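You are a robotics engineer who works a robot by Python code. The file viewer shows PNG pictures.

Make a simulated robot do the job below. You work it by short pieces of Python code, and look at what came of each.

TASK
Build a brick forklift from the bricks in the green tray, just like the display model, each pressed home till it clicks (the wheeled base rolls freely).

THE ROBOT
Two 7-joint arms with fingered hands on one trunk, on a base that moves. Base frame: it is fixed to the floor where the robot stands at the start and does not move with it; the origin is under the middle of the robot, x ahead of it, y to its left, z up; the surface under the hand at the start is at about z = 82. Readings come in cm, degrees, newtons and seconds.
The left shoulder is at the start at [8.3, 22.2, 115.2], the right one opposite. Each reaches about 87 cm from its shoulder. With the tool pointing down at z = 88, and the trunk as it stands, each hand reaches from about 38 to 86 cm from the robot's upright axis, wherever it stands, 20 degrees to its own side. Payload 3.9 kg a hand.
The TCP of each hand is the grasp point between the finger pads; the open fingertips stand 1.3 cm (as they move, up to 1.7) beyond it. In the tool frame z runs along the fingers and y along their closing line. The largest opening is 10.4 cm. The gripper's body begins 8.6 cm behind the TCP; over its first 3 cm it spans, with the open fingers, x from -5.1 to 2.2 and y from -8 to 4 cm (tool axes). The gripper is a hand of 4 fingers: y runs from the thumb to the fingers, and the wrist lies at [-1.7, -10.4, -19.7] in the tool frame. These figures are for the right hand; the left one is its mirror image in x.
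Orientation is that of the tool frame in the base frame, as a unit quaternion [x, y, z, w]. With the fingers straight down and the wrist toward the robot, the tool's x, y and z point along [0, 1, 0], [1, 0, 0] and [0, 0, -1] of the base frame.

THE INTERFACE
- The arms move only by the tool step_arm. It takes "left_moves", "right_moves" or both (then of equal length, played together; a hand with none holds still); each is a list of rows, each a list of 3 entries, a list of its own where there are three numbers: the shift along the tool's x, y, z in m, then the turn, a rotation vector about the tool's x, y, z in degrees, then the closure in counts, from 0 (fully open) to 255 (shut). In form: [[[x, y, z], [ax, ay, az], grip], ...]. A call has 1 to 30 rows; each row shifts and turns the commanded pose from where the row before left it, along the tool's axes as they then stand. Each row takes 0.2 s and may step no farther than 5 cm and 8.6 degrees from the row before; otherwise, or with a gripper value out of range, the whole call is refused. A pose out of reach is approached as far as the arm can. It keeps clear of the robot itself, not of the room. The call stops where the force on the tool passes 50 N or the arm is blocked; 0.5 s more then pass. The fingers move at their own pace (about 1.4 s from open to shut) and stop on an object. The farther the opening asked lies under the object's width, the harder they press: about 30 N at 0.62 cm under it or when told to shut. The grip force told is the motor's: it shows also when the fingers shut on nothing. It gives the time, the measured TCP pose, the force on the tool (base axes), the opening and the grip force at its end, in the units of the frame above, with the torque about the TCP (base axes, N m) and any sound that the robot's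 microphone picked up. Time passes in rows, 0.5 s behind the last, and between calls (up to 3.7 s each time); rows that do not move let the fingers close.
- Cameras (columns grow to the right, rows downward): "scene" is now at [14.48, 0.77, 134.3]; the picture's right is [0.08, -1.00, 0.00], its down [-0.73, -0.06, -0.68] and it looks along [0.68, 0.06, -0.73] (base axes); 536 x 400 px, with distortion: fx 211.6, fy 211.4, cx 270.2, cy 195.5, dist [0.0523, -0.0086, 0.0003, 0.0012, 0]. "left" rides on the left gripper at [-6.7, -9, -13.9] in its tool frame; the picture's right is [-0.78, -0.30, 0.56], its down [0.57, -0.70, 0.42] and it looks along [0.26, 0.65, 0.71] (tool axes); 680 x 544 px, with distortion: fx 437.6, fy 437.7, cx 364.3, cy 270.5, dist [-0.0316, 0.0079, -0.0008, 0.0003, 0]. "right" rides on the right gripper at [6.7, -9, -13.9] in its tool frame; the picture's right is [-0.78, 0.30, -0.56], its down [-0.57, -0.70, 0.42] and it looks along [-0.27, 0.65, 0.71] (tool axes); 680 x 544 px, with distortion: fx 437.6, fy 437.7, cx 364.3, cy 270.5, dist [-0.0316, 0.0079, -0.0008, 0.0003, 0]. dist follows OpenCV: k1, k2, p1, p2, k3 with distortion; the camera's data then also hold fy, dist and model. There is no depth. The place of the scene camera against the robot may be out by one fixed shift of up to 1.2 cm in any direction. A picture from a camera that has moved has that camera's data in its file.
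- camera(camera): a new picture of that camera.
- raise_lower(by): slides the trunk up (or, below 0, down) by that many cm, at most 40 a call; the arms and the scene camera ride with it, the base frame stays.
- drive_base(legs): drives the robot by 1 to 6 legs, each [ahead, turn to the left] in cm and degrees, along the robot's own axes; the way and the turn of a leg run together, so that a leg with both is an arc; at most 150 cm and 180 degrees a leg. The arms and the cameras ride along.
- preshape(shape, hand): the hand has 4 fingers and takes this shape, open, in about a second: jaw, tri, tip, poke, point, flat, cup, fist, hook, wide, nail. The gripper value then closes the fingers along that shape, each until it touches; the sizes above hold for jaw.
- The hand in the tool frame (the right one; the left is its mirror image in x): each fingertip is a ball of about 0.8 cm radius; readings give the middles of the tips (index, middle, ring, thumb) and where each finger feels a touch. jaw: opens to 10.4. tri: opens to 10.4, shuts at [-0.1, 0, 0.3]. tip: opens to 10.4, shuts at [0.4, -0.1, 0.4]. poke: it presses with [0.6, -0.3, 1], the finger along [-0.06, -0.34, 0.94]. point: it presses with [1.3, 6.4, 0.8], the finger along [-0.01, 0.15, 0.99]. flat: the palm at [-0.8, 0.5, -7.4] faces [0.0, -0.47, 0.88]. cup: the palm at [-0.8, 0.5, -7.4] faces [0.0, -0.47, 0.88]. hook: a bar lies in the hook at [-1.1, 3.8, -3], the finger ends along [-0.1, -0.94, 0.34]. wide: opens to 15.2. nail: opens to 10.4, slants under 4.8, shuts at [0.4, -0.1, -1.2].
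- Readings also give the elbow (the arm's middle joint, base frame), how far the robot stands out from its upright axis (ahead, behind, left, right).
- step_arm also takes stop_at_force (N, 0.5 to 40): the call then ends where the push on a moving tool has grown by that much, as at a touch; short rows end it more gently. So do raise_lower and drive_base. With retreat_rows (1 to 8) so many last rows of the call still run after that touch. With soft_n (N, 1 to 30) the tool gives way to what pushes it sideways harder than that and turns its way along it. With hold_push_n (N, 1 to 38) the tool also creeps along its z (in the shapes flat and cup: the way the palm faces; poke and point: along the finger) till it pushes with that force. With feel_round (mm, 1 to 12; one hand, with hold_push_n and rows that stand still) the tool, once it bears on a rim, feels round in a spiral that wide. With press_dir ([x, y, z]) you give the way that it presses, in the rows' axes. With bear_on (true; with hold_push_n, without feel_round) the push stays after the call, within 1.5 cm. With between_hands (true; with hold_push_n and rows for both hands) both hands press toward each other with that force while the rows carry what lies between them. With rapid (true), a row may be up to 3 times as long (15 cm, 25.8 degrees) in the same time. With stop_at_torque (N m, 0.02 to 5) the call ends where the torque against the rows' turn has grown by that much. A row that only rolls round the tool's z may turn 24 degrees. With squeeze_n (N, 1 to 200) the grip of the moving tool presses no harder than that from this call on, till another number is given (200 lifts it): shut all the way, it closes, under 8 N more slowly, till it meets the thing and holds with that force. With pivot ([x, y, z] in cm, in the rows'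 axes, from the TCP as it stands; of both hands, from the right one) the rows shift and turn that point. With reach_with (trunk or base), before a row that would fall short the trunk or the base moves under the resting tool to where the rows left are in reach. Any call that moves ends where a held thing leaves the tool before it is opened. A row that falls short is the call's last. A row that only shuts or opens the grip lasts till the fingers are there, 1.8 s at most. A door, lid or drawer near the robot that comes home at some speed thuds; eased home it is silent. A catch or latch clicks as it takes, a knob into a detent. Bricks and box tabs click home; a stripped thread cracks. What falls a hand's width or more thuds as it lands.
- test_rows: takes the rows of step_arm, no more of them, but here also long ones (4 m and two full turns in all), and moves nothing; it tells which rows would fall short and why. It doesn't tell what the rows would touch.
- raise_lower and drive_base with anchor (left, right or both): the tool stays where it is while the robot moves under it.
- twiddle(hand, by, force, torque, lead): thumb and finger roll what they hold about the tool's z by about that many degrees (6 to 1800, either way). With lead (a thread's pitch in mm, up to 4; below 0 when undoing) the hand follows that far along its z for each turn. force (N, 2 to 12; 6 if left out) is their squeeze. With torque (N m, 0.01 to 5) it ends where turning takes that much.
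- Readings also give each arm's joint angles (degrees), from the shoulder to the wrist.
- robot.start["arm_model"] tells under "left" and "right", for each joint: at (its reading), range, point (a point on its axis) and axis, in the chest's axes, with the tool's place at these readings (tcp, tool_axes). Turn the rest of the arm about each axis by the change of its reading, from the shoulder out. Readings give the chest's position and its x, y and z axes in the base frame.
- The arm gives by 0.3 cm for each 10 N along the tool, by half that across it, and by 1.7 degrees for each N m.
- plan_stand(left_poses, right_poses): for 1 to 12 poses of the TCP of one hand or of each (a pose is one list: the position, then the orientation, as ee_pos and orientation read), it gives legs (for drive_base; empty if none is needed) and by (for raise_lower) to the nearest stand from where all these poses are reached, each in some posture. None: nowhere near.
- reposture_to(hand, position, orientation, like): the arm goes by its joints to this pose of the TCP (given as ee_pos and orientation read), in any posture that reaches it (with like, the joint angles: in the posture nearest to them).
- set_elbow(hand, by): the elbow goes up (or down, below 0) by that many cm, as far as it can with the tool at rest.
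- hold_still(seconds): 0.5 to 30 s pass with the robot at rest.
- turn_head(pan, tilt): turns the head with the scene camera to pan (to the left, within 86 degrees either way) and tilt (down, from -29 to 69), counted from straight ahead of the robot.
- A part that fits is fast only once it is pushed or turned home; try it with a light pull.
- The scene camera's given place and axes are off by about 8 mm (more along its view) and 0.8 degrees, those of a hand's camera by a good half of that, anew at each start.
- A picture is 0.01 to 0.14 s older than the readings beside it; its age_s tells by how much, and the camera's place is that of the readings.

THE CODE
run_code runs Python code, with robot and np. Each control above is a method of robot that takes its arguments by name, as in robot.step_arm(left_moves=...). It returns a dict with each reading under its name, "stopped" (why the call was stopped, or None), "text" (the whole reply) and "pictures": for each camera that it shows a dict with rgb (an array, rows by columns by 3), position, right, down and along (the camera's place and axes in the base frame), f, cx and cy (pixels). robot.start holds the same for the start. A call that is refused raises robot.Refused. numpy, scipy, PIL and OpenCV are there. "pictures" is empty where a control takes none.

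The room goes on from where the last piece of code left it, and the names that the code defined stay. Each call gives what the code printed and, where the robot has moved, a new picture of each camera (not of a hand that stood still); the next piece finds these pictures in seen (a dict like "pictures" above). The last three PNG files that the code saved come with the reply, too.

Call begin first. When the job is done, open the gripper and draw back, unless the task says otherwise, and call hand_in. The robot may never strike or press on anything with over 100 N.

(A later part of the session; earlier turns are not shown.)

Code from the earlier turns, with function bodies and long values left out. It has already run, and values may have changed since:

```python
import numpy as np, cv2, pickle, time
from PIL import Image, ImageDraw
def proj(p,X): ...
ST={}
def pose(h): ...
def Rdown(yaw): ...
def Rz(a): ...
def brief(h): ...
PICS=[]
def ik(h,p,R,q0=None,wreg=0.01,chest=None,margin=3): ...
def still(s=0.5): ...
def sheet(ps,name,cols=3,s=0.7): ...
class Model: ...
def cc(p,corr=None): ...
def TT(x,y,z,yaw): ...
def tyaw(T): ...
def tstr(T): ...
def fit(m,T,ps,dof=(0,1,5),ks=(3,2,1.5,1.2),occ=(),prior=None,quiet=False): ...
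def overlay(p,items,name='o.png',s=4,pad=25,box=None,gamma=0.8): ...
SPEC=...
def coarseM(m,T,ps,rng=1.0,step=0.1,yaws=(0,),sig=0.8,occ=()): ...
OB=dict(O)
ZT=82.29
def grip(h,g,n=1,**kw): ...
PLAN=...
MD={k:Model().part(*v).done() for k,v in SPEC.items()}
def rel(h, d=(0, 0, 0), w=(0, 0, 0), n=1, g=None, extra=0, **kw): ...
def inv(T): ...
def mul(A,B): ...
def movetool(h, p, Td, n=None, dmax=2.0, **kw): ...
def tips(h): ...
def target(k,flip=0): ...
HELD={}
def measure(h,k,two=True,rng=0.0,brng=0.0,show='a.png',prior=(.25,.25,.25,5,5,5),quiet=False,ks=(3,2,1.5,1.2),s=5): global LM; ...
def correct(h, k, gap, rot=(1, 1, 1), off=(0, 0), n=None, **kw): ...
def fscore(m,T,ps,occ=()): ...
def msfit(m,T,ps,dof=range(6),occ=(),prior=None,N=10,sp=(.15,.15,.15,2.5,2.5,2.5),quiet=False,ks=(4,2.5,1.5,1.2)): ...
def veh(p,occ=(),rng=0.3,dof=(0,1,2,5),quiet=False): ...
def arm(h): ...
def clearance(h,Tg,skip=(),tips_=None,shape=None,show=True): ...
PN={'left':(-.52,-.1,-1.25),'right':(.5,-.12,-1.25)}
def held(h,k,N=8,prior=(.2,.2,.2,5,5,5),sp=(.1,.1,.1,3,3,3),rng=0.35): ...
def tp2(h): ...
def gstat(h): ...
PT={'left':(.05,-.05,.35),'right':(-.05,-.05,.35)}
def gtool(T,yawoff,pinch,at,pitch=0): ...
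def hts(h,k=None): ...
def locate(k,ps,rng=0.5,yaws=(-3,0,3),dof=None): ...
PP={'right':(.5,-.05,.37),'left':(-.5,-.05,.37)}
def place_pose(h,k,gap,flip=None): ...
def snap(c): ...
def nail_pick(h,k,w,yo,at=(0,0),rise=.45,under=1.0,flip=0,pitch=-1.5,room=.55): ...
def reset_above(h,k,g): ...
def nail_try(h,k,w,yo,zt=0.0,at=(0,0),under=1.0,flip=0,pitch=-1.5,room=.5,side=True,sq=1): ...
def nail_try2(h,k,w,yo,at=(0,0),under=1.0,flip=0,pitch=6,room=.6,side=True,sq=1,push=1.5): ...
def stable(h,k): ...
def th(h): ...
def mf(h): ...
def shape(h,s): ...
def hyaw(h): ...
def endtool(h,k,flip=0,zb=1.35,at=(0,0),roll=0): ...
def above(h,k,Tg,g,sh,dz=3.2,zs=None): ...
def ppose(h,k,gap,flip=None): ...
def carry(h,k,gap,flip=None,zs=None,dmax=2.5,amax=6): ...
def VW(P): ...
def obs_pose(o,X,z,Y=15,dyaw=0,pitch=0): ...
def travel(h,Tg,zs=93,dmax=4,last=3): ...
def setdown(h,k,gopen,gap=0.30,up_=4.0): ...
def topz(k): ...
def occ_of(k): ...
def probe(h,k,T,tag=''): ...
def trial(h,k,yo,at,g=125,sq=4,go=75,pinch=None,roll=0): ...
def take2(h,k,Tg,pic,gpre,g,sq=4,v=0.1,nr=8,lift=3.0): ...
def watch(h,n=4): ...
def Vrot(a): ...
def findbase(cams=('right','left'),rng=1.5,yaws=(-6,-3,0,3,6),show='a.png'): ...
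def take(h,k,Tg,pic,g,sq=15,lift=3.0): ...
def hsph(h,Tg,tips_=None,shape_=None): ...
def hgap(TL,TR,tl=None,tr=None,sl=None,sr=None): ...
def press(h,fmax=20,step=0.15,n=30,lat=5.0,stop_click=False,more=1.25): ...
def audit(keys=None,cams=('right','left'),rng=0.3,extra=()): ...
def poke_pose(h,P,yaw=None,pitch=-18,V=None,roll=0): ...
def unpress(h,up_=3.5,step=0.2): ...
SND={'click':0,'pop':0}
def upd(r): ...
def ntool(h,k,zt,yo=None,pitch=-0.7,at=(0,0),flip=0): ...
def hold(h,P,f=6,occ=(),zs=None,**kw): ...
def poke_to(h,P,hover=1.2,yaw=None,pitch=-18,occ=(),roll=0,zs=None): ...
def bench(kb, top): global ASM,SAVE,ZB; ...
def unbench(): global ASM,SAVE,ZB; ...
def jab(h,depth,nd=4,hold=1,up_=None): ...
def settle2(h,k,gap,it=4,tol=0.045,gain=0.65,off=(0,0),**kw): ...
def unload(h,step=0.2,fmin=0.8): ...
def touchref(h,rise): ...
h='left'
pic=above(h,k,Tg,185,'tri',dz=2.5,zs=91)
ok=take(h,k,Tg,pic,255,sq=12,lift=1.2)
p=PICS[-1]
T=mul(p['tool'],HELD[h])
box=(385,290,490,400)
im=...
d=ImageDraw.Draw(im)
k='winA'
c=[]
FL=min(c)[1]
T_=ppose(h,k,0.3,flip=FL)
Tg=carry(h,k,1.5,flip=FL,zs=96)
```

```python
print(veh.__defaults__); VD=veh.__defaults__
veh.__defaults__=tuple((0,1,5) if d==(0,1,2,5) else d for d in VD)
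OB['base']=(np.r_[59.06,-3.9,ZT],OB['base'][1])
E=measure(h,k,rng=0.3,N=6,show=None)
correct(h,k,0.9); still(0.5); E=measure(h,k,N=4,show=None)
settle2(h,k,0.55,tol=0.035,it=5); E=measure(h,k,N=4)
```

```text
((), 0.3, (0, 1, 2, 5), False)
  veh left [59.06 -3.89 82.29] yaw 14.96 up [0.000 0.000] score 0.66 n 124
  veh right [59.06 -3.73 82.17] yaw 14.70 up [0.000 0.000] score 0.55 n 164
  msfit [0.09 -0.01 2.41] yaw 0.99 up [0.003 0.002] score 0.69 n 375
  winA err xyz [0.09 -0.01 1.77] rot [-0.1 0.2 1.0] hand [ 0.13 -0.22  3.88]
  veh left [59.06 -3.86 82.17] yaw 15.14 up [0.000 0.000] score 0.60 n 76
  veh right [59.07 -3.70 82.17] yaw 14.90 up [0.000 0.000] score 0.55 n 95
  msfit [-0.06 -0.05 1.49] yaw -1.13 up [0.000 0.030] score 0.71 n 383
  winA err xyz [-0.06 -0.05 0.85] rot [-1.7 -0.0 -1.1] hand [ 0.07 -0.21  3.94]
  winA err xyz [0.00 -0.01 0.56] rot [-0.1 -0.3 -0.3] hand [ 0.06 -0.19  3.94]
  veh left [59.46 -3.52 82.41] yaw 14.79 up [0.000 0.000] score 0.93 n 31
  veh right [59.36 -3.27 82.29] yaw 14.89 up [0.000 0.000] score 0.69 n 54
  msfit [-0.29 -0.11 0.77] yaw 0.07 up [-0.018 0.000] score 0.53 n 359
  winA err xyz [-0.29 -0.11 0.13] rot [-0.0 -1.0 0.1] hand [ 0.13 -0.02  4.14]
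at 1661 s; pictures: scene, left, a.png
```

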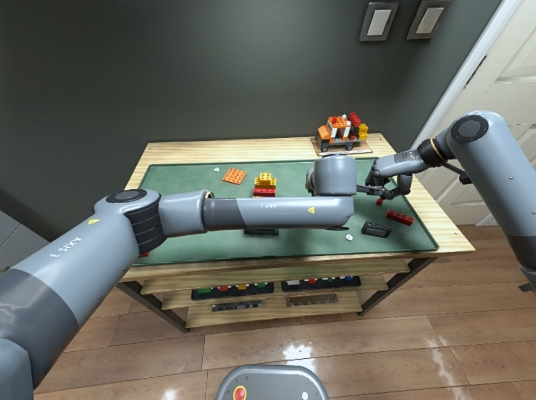

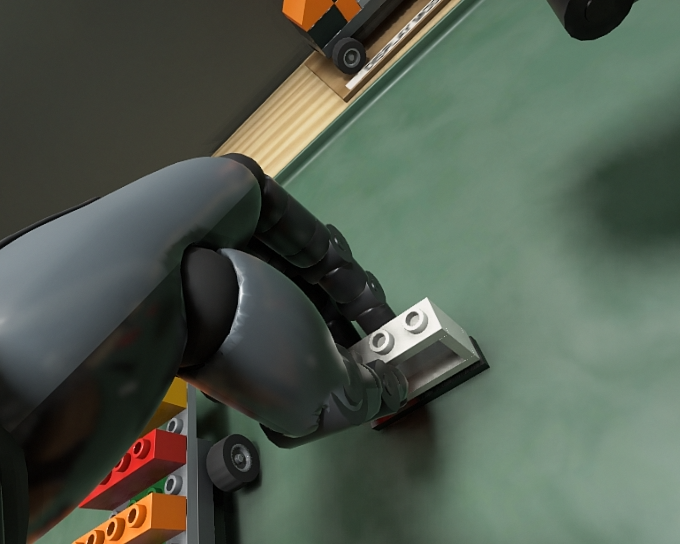

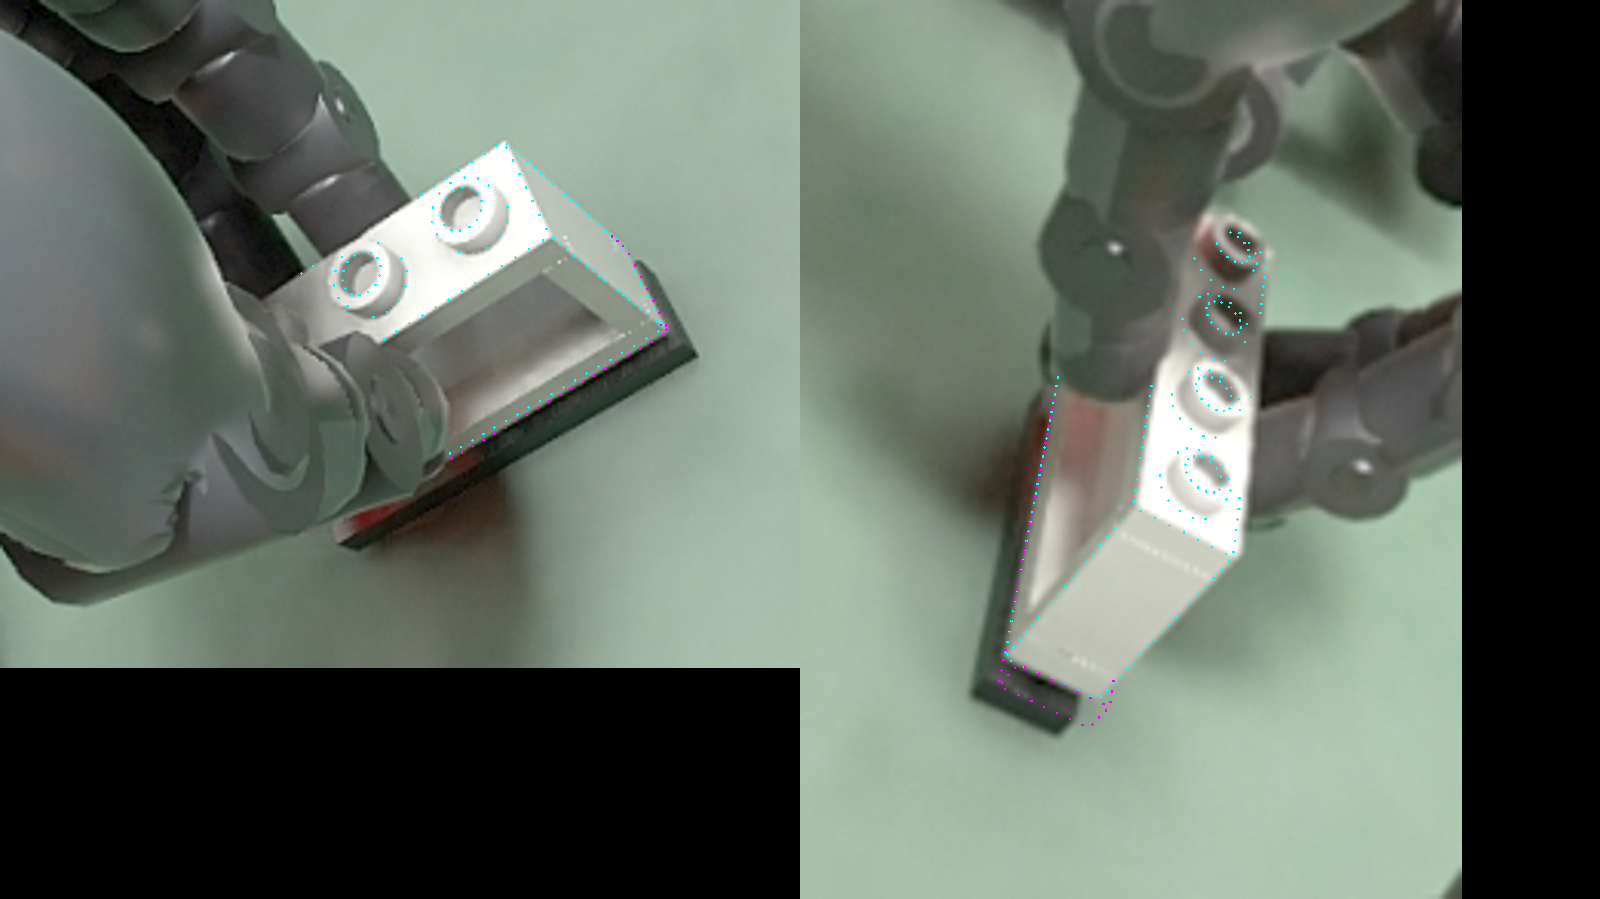

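```python
OB['base']=TT(59.06,-3.85,ZT,15.0); HELD[h]=(np.array([0.06,-0.19,3.94]),HELD[h][1])
rel(h,d=(0,0,-0.15),extra=1)
ok=press(h,fmax=20,step=0.13,stop_click=True); gstat(h); print(SND)
```

```text
>> ['heard: click']
   press 87.12:0.9 87.08:2.2 87.02:4.3 86.98:6.0 86.85:7.5 86.83:8.1 86.71:8.2 86.60:8.3 86.54:10.0 CLICK
   g 255 w 0.85 gf 12.0 z 86.54 [[-0.89, 1.09, 0.38], [1.08, 1.08, 0.38], [-0.06, -1.63, 0.27]] [[-0.71, 0.58, 0.36], [1.05, 0.54, 0.34], None, [0.0, -1.06, 0.32]] [-0.61, 1.12, 10.02]
{'click': 14, 'pop': 2}
at 1672 s; pictures: scene, left
```

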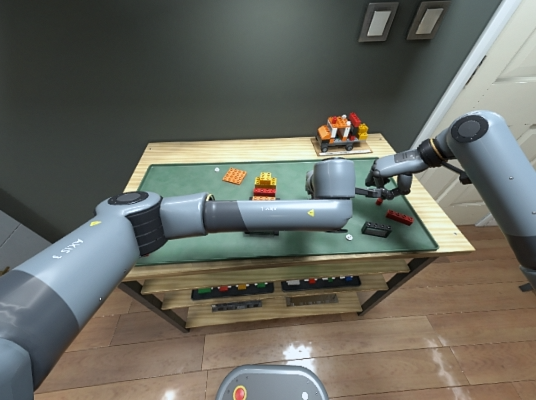

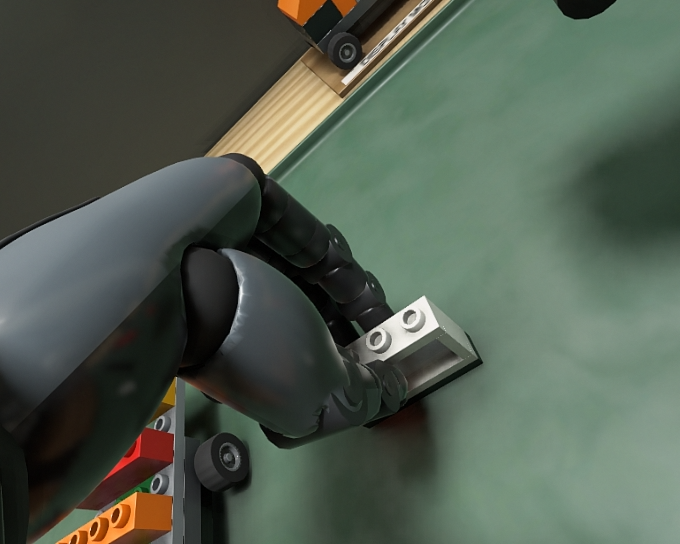

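```python
press(h,fmax=12.5,step=0.1)
unbench(); veh.__defaults__=VD
k='wpair'; MD[k]=Model().part('box',1,4,1).part('box',1,4,6,(0,0,0.64)).done(); SPEC[k]=('box',1,4,7); PLAN[k]=PLAN['black14']
OB.pop('black14'); OB.pop('winA')
HELD[h]=mul(HELD[h],(np.array([0,0,-0.64]),np.eye(3)))
rel(h,d=(0,0,3),n=5); still(0.5); gstat(h); held(h,k,rng=0.2); print(SND)
overlay(PICS[-1],[(MD[k],mul(PICS[-1]['tool'],HELD[h]))],'a.png',s=4,gamma=.7)
```

```text
press 85.86:2.7 85.69:-0.0 85.63:-0.0 85.63:0.0 85.42:-0.2 85.35:0.1 85.18:0.1 85.16:-0.1 85.17:1.2 85.14:3.7 85.12:5.9 85.05:5.7 85.01:7.2 85.05:8.5(-1.4,1.0) 85.01:10.1(-1.4,1.2) 84.96:9.7 84.91:12.0(-2.0,0.6) 84.89:11.7 84.78:13.0
   g 255 w 0.51 gf 12.3 z 87.05 [[-0.65, 0.48, 0.3], [1.07, 0.72, 0.23], [-0.08, -0.78, 0.14]] [[-0.72, -0.16, 0.22], [1.18, 0.07, 0.31], None, [-0.21, -0.28, -0.06]] [-0.46, 0.03, 0.06]
  msfit [58.41 -3.89 83.25] yaw 11.84 up [0.006 -0.058] score 0.19 n 259
   in hand [ 0.16 -0.8   3.85] tilt 0.3 -3.3 w 0.51 12.3
{'click': 14, 'pop': 2}
at 1695 s; pictures: scene, left, a.png
```

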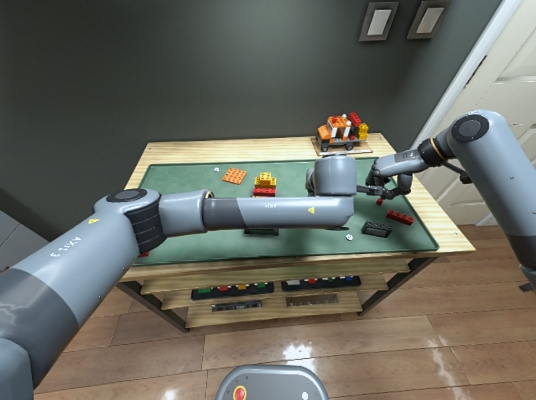

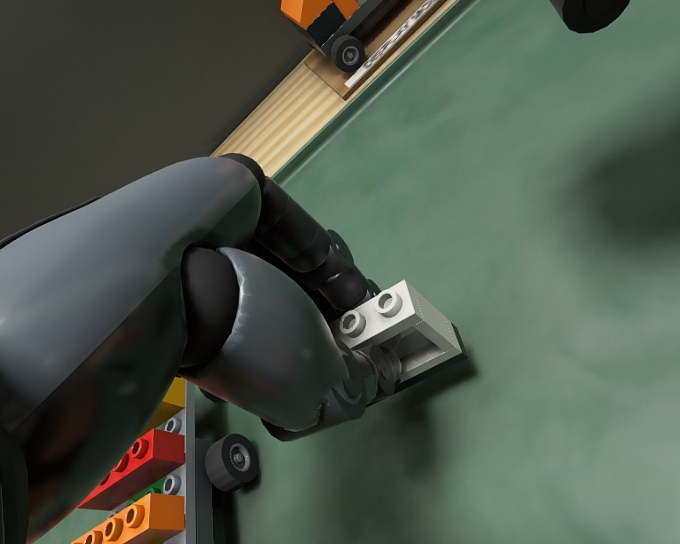

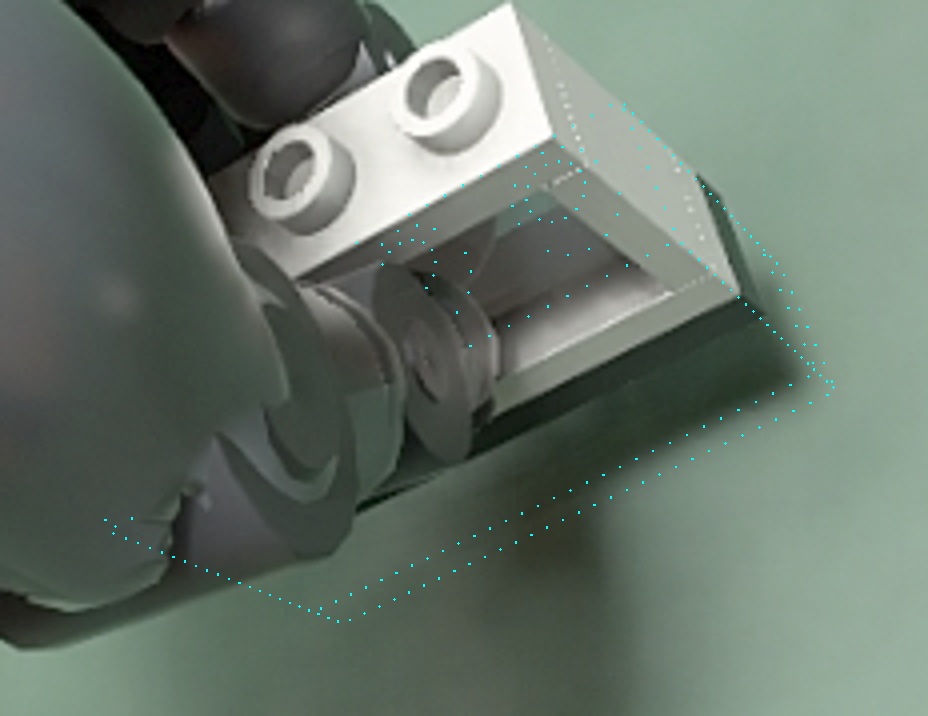

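```python
ps=[snap('left'),snap('right')]; best=None
for dz in (1.5,1.8,2.1):
    T0=TT(58.9,-3.9,ZT+dz+0.3,15); T,s=coarseM(MD[k],T0,ps,0.6,0.08,yaws=(-3,0,3))
    T=msfit(MD[k],T,ps,prior=(.4,.4,.4,6,6,6),N=5,quiet=True); s=fscore(MD[k],T,ps)[0]; print(tstr(T),round(s,2))
    if best is None or s>best[0]: best=(s,T)
HELD[h]=mul(inv(ps[0]['tool']),best[1]); print(HELD[h][0])
sheet([overlay(p,[(MD[k],best[1])],None,s=4,gamma=.7) for p in ps],'a.png',2,1)
```

```text
[59.00 -3.72 84.32] yaw 9.63 up [0.046 0.012] 0.52
[59.00 -3.72 84.32] yaw 9.66 up [0.046 0.011] 0.52
[59.00 -3.72 84.31] yaw 9.64 up [0.046 0.012] 0.52
[ 0.16 -0.15  2.8 ]
at 1695 s; pictures: a.png
```

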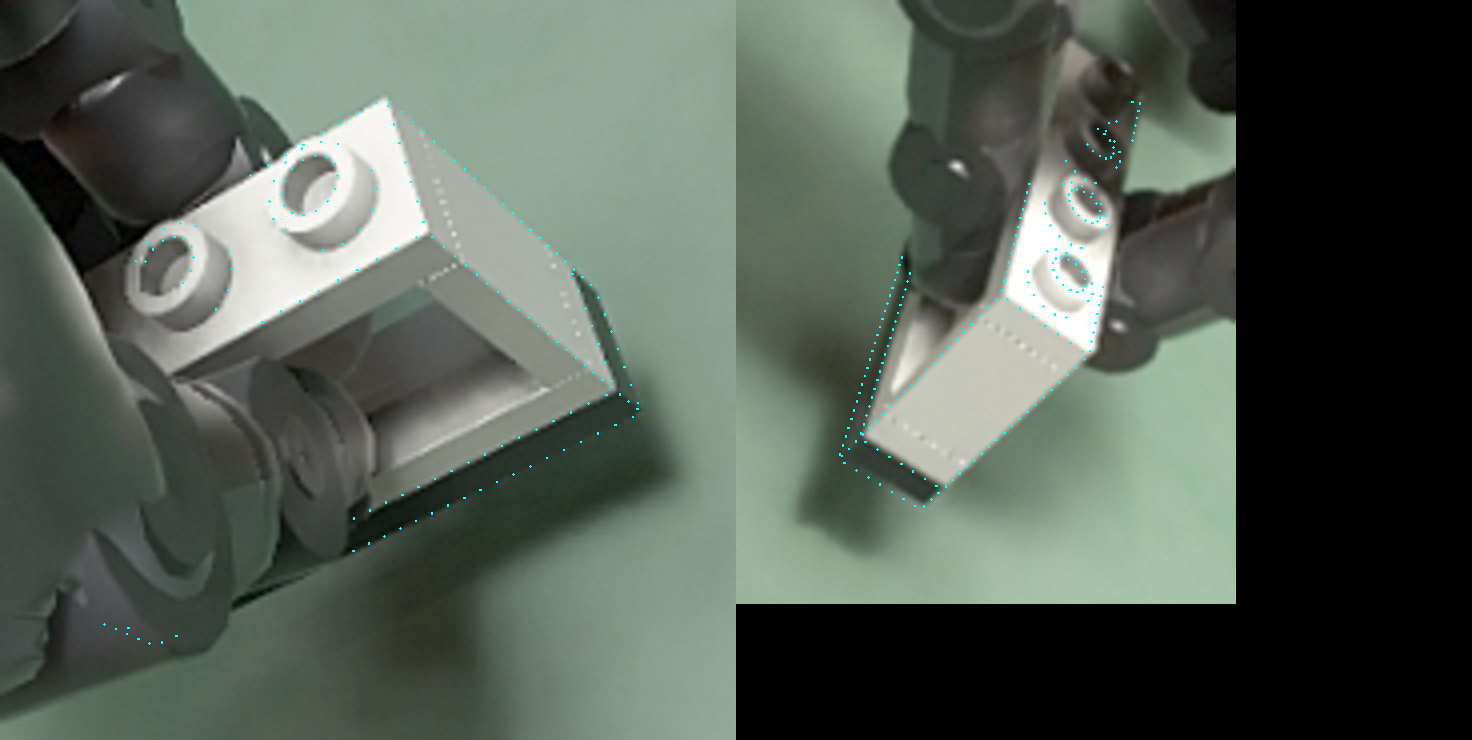

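```python
import inspect
names='upd pose brief gstat tips th arm still snap goto rel grip shape travel above endtool ntool gtool touchref take held probe watch ppose carry obs_pose measure correct settle settle2 setdown check audit accept occ_of topz poke_pose poke_to press hold unload unpress jab bench unbench findbase clearance hgap ik locate msfit overlay sheet virt'.split()
h='left';k='wpair'
still(0.5)
for hh in ('left','right'): brief(hh); gstat(hh)
pl=snap('left');pr=snap('right');ps=snap('scene')
Image.fromarray(pl['rgb']).save('a.png');Image.fromarray(pr['rgb']).save('b.png');Image.fromarray(ps['rgb']).resize((1072,800)).save('c.png')
print(SPEC['wpair'],SPEC['winA'],SPEC['black14'],SPEC['winB'],SPEC['winK'],SPEC['roof'],SPEC['redB'],SPEC['redround'],SPEC['whiteR'])
print(HELD['left'])
print(PP,PT,PN)
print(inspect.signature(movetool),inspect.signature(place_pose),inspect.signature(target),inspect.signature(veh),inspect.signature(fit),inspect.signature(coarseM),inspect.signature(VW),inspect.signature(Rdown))
```

```text
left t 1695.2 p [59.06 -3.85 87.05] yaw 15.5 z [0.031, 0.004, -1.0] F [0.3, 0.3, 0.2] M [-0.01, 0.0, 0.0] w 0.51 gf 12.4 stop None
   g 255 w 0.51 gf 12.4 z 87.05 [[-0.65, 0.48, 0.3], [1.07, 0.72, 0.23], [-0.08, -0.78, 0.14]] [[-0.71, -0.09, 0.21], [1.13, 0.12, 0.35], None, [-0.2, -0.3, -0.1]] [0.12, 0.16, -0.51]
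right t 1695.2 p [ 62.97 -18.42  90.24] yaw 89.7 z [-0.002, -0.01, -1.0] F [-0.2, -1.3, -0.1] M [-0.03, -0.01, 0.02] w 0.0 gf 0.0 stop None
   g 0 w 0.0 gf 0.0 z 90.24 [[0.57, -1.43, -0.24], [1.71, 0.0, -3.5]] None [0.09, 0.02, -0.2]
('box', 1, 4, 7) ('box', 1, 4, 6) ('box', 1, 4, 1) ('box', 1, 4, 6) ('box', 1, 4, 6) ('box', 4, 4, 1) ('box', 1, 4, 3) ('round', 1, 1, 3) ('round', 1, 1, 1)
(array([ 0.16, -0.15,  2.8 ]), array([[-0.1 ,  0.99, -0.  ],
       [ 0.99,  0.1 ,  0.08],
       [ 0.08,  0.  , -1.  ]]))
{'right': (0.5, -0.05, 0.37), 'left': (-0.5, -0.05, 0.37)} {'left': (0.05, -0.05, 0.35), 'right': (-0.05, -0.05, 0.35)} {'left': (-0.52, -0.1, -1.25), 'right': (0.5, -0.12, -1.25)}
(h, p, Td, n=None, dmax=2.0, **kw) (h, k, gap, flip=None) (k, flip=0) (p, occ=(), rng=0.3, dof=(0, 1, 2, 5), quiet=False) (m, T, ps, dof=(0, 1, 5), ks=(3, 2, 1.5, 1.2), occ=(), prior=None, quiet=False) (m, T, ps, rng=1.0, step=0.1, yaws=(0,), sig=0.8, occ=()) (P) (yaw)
at 1695 s; pictures: scene, a.png, b.png, c.png
```

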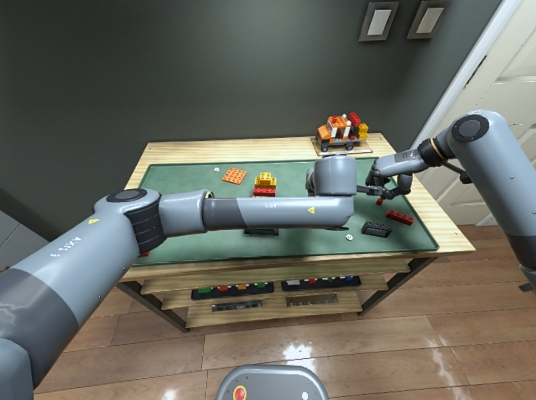

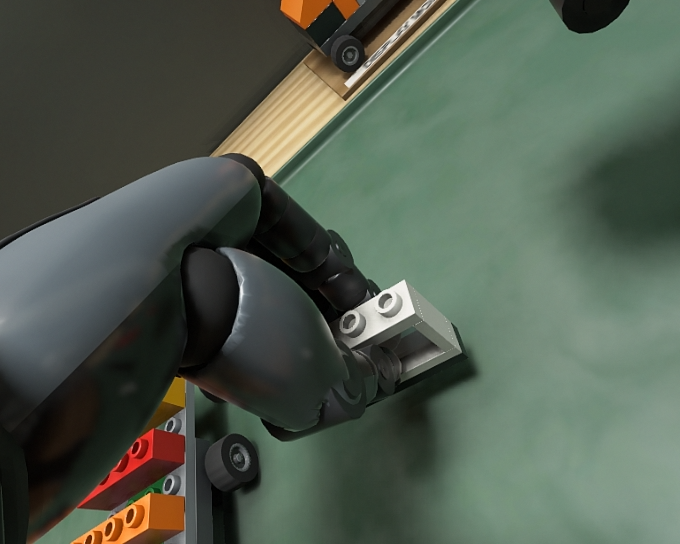

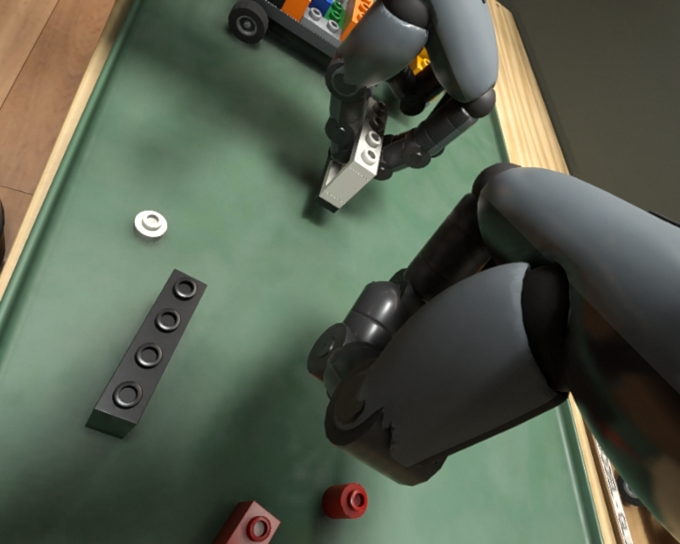

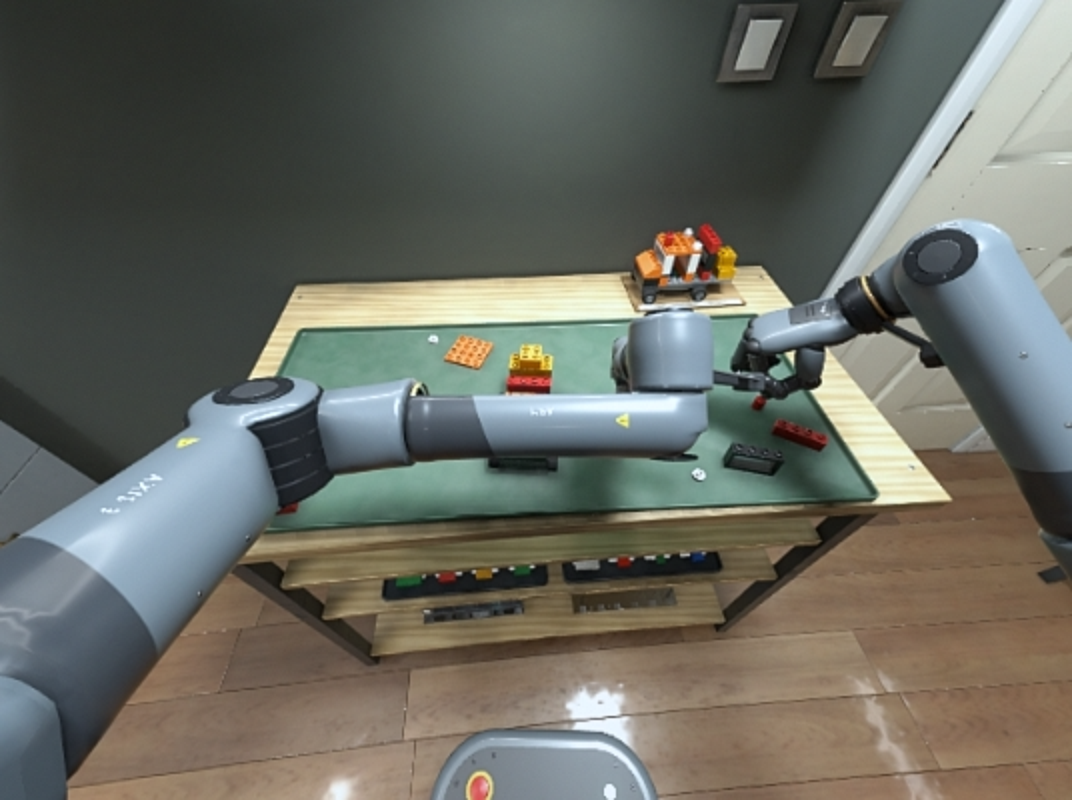

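```python
print(Rz(10))
pic=snap('left')
Tp=(np.array([59,-4,ZT+0.55]),Rz(10))
Td=mul(Tp,inv(HELD['left']))
movetool(h,pic,Td,dmax=0.5)
still(0.5); brief(h)
pl=snap('left');pr=snap('right')
T=mul(pl['tool'],HELD['left'])
T2=msfit(MD[k],T,[pl,pr],prior=(0.3,0.3,0.3,5,5,5),N=6)
print(tstr(T),tstr(T2))
a=overlay(pl,[(MD[k],T2)],'a.png');b=overlay(pr,[(MD[k],T2)],'b.png')
```

```text
[[ 0.98 -0.17  0.  ]
 [ 0.17  0.98  0.  ]
 [ 0.    0.    1.  ]]
left t 1697.0 p [58.94 -4.07 85.48] yaw 16.0 z [0.079, 0.015, -0.997] F [-0.1, -0.5, -0.7] M [0.01, 0.01, -0.02] w 0.44 gf 11.6 stop None
  msfit [58.98 -3.89 82.58] yaw 9.38 up [0.005 0.008] score 0.53 n 432
[58.95 -3.93 82.69] yaw 10.02 up [-0.003 0.002] [58.98 -3.89 82.58] yaw 9.38 up [0.005 0.008]
at 1697 s; pictures: scene, left, a.png, b.png
```

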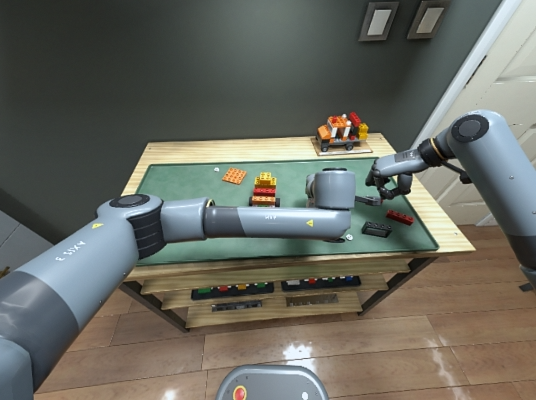

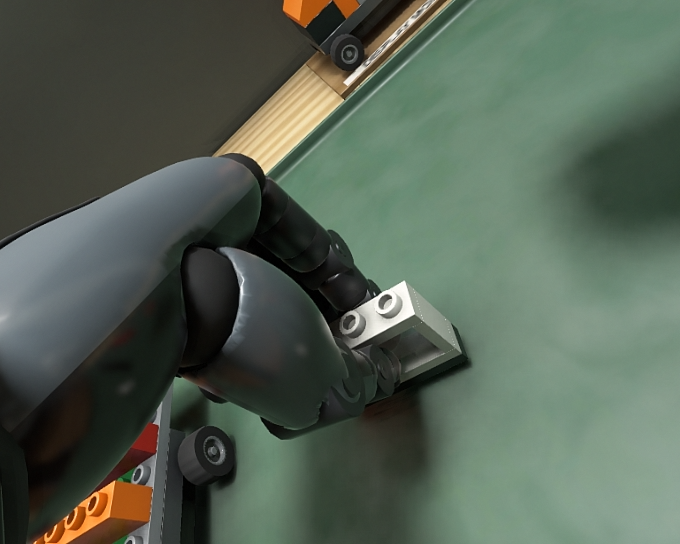

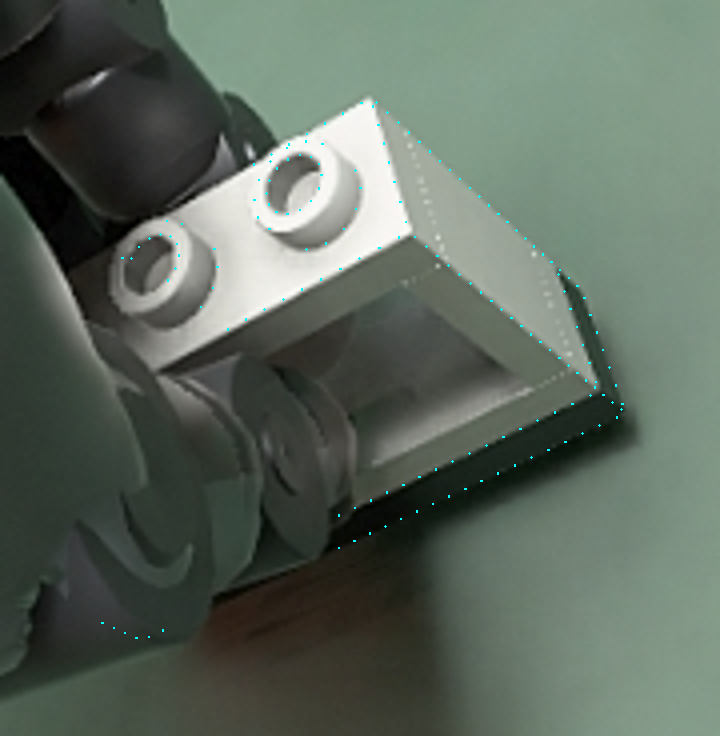

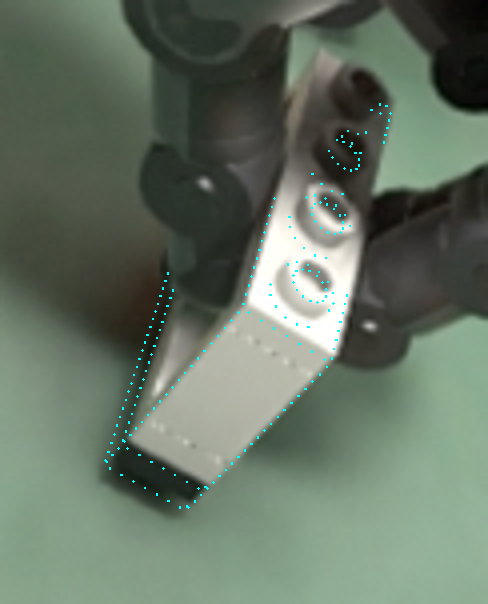

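```python
for i in range(8):
    rel(h,(0,0,-0.07),extra=2)
    F=ST[h+'_mean force'] if h+'_mean force' in ST else None
    print(i,np.round(pose(h)[0],2),F)
    if F[2]>0.9: break
grip(h,235,n=3); gstat(h)
grip(h,205,n=4); gstat(h)
grip(h,160,n=4); gstat(h)
pl=snap('left');pr=snap('right')
T2=msfit(MD[k],T2,[pl,pr],prior=(0.5,0.5,0.5,5,5,5),N=6)
a=overlay(pl,[(MD[k],T2)],'a.png');b=overlay(pr,[(MD[k],T2)],'b.png')
```

```text
0 [58.98 -4.07 85.44] [0.06, -0.45, -0.26]
1 [58.88 -4.19 85.42] [0.06, -0.19, -0.07]
2 [59.04 -4.18 85.25] [-0.04, 0.0, 0.19]
3 [59.06 -4.19 85.23] [-0.31, 0.0, -0.24]
4 [59.08 -4.19 85.2 ] [0.28, -0.33, -0.23]
5 [59.08 -4.02 85.12] [-0.14, -0.02, -0.1]
6 [59.08 -4.01 85.13] [0.04, 0.44, -0.09]
7 [59.05 -4.11 85.06] [0.05, -0.03, -0.2]
   g 235 w 0.61 gf 0.0 z 85.07 [[-0.66, 0.76, 0.38], [1.11, 0.93, 0.3], [-0.14, -1.02, 0.18]] [[-0.66, 0.04, 0.3], None, None, [-0.14, -0.18, 0.19]] [-0.02, -0.07, 0.28]
   g 205 w 2.1 gf 0.1 z 85.07 [[-0.88, 1.74, 0.46], [1.09, 1.66, 0.35], [0.03, -1.88, 0.29]] None [0.12, 0.04, -0.07]
   g 160 w 3.91 gf 0.0 z 85.07 [[-0.9, 2.67, 0.38], [1.08, 2.71, 0.27], [-0.03, -2.82, 0.27]] None [0.17, 0.06, 0.19]
  msfit [59.09 -4.01 82.18] yaw 11.17 up [-0.003 0.002] score 0.63 n 592
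at 1710 s; pictures: scene, left, a.png, b.png
```

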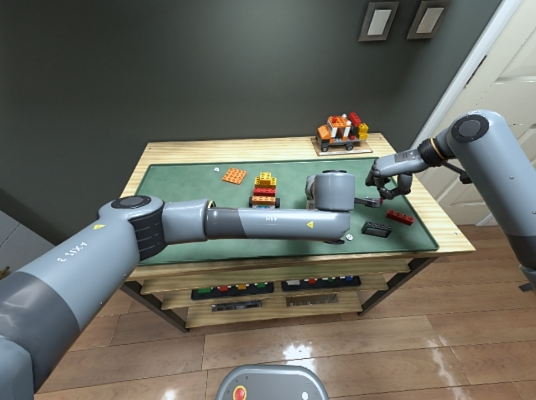

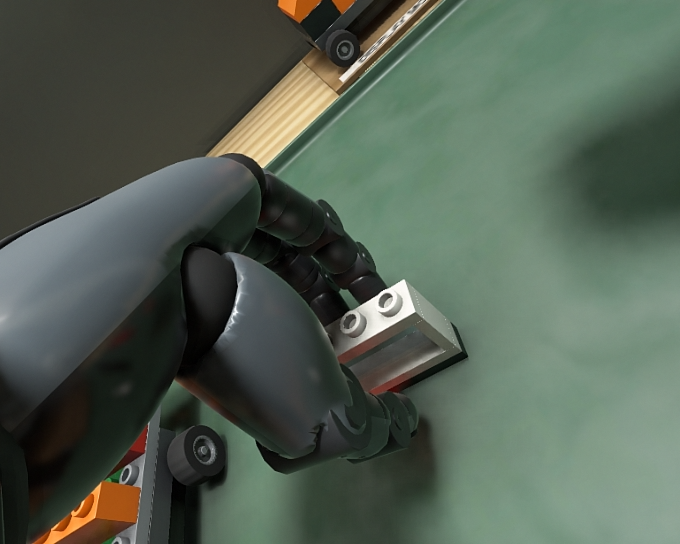

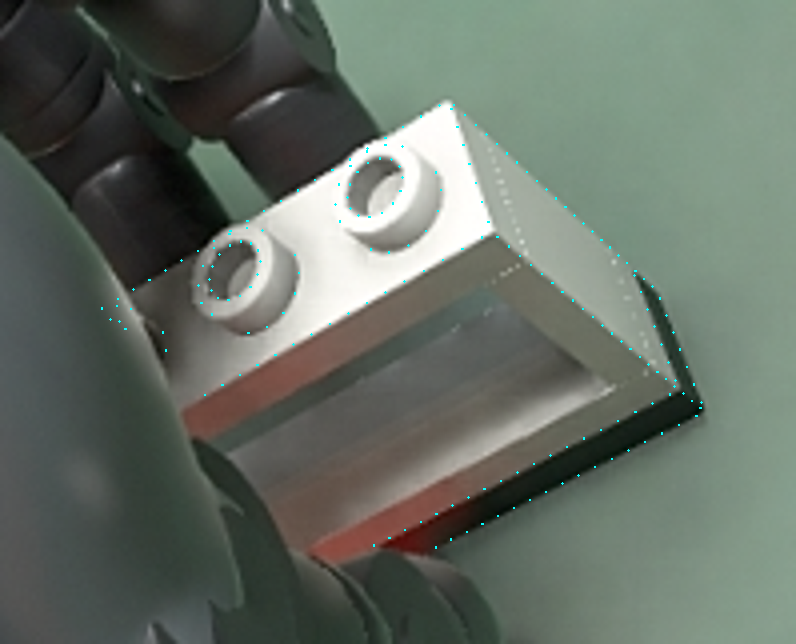

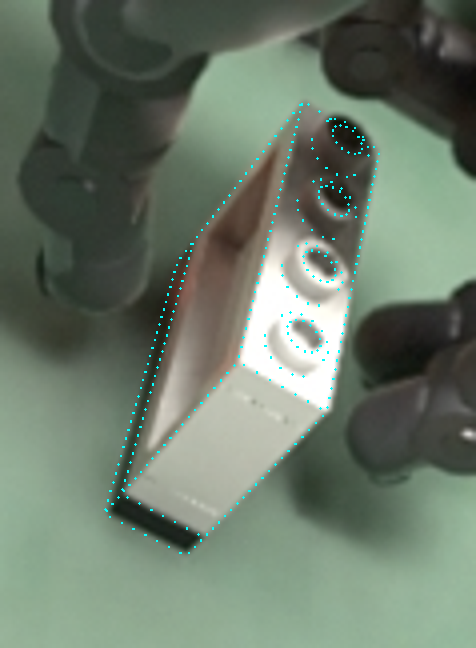

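```python
OB['wpair']=(np.r_[T2[0][:2],ZT],Rz(tyaw(T2)))
grip(h,130,n=2)
rel(h,(0,0,4),n=4); rel(h,(0,0,8),n=3)
still(0.5)
locate('wpair',[snap('right')])
To=obs_pose('left',-1.5,7.0,Y=15,dyaw=15)
print(tstr(To), To[0])
shape('left','poke')
travel('left',To,zs=98)
still(0.5); brief('left')
findbase()
```

```text
wpair [59.08 -3.93 82.18] yaw 11.31 up [0.000 0.000] score 0.65 n 366
[45.98 24.35 92.50] yaw 29.90 up [0.000 0.000] [45.98 24.35 92.5 ]
left t 1720.9 p [45.89 24.37 92.44] yaw -60.1 z [-0.004, 0.001, -1.0] F [0.0, 0.1, 0.9] M [-0.01, 0.0, 0.02] w 0.0 gf 0.0 stop None
  fit [51.35 10.09 85.50] yaw 15.30 up [0.000 0.000] n 2726 good 0.63
   base [51.35 10.09 85.50] yaw 15.30 up [0.000 0.000] score 0.58
at 1721 s; pictures: scene, left, a.png
```

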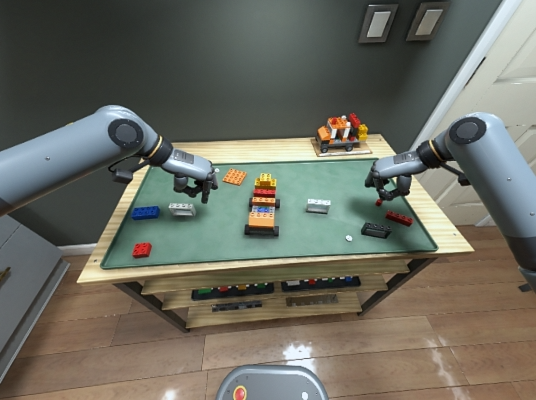

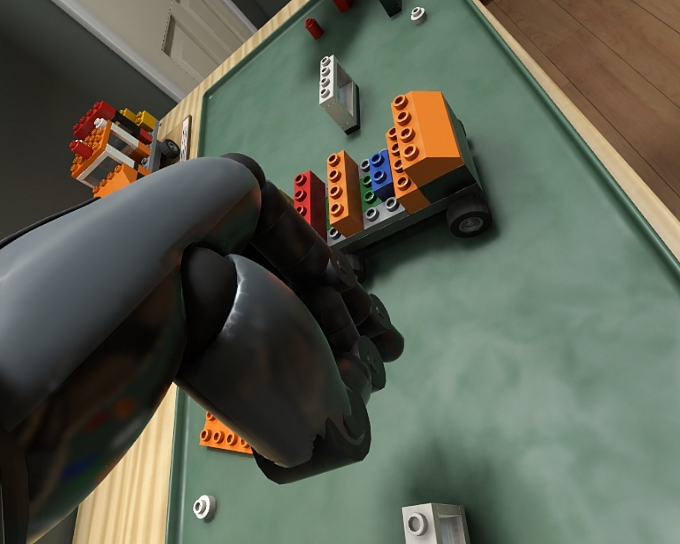

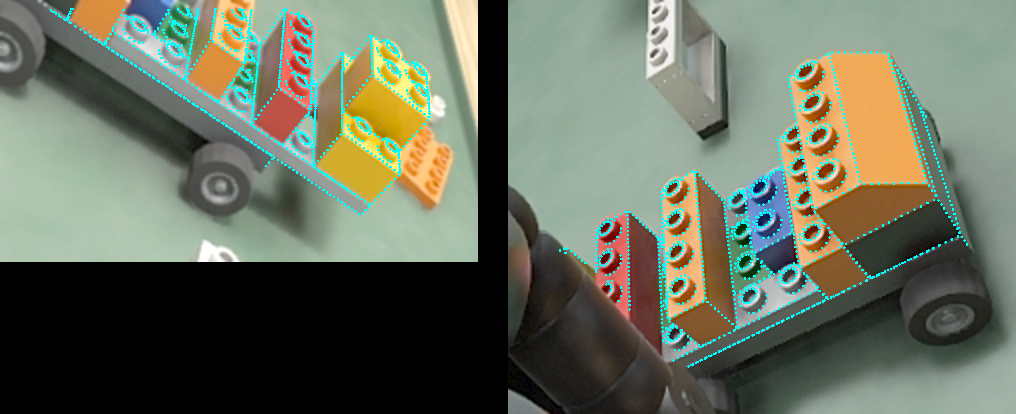

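```python
h='right';k='wpair'
Tg=endtool(h,k,0,zb=2.7)
print(tstr(Tg))
pic=above(h,k,Tg,55,'tip',dz=4.0,zs=95)
tips(h)
```

```text
[59.58 -3.93 85.36] yaw -176.33 up [0.000 0.000]
   wpair [58.97 -4.00 82.29] yaw 11.48 up [0.000 0.000] score 0.73 n 368
right t 1727.0 p [59.65 -4.02 89.39] yaw 94.0 z [0.0, -0.002, -1.0] F [-0.4, 1.1, 0.0] M [-0.01, -0.02, -0.01] w 8.38 gf 0.1 stop None
   tips [[1.13, 4.64, 0.49], [-0.99, -0.37, -4.59], [-2.95, -0.68, -5.4], [0.0, -5.0, 0.25]]
at 1727 s; pictures: scene, right, a.png
```

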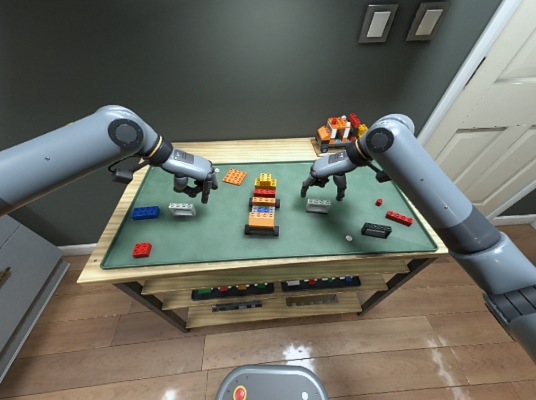

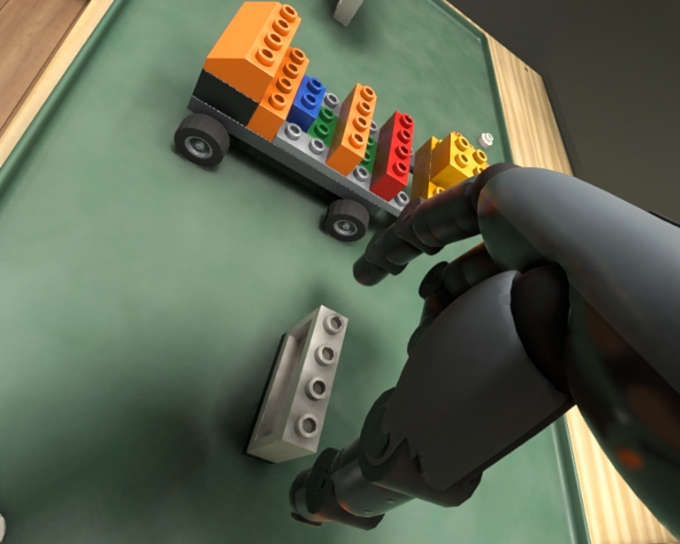

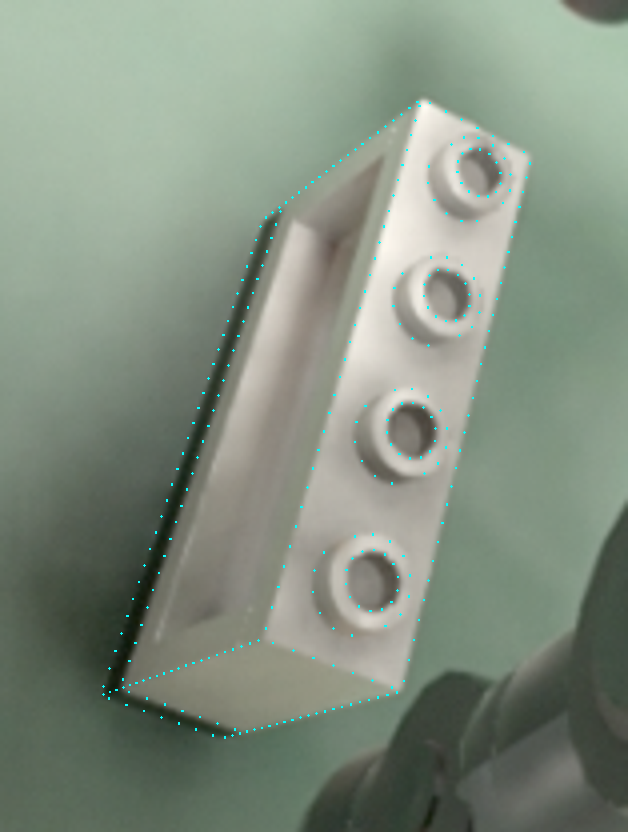

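```python
Tg=endtool(h,k,0,zb=2.7)
take(h,k,Tg,pic,165,sq=15)
```

```text
heights [2.57 7.66 8.47 2.83] [-0.19, -0.3, -0.1]
   closed [1.0, -0.2, 0.2] 15.5 [2.62 8.06 8.82 2.83]
   g 165 w 5.88 gf 14.9 z 88.29 [[1.01, 3.53, 0.43], [-0.07, -3.82, 0.24]] [[0.91, 2.93, 0.35], None, None, [-0.02, -3.25, 0.26]] [0.37, -0.09, -0.21]
  msfit [59.19 -4.09 85.40] yaw 12.88 up [-0.013 -0.006] score 0.66 n 302
   in hand [ 0.31 -0.03  2.88] tilt -0.7 -0.3 w 5.88 14.9
   slid -0.19
at 1733 s; pictures: scene, right
```

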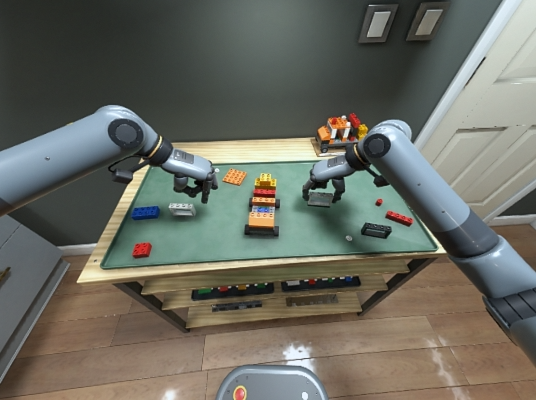

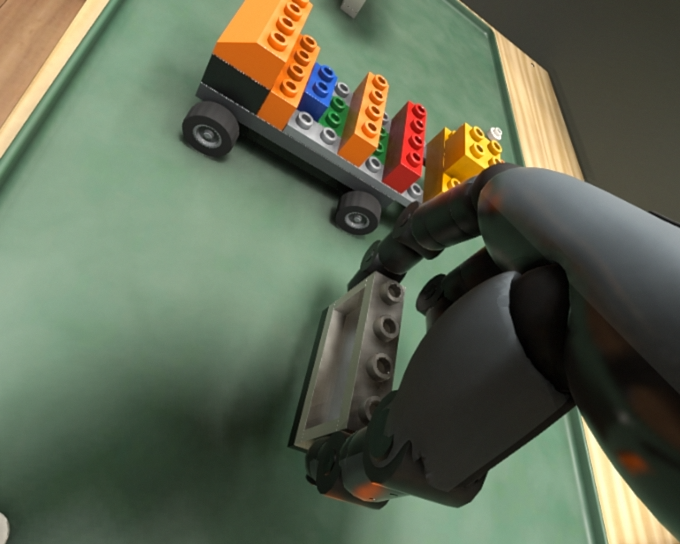

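```python
carry(h,k,3.0,zs=95)
measure(h,k,rng=0.3,brng=0.3)
```

```text
place yaw 96 [49.37  9.54 93.3 ]
   g 165 w 5.89 gf 14.7 z 93.19 [[1.01, 3.53, 0.43], [0.12, -3.81, 0.28]] [[0.86, 3.07, 0.39], None, None, [0.27, -3.27, 0.29]] [0.11, 0.3, -0.1]
  veh right [51.33 10.31 85.49] yaw 14.81 up [0.000 0.000] score 0.59 n 729
  veh left [51.24 10.21 85.56] yaw 15.01 up [0.000 0.000] score 0.66 n 1360
  msfit [-2.66 -0.24 4.83] yaw -1.26 up [0.016 -0.003] score 0.65 n 624
  wpair err xyz [-0.26 -0.24 2.91] rot [0.1 0.9 -1.3] hand [ 0.46 -0.03  2.9 ]
at 1737 s; pictures: scene, right, a.png
```

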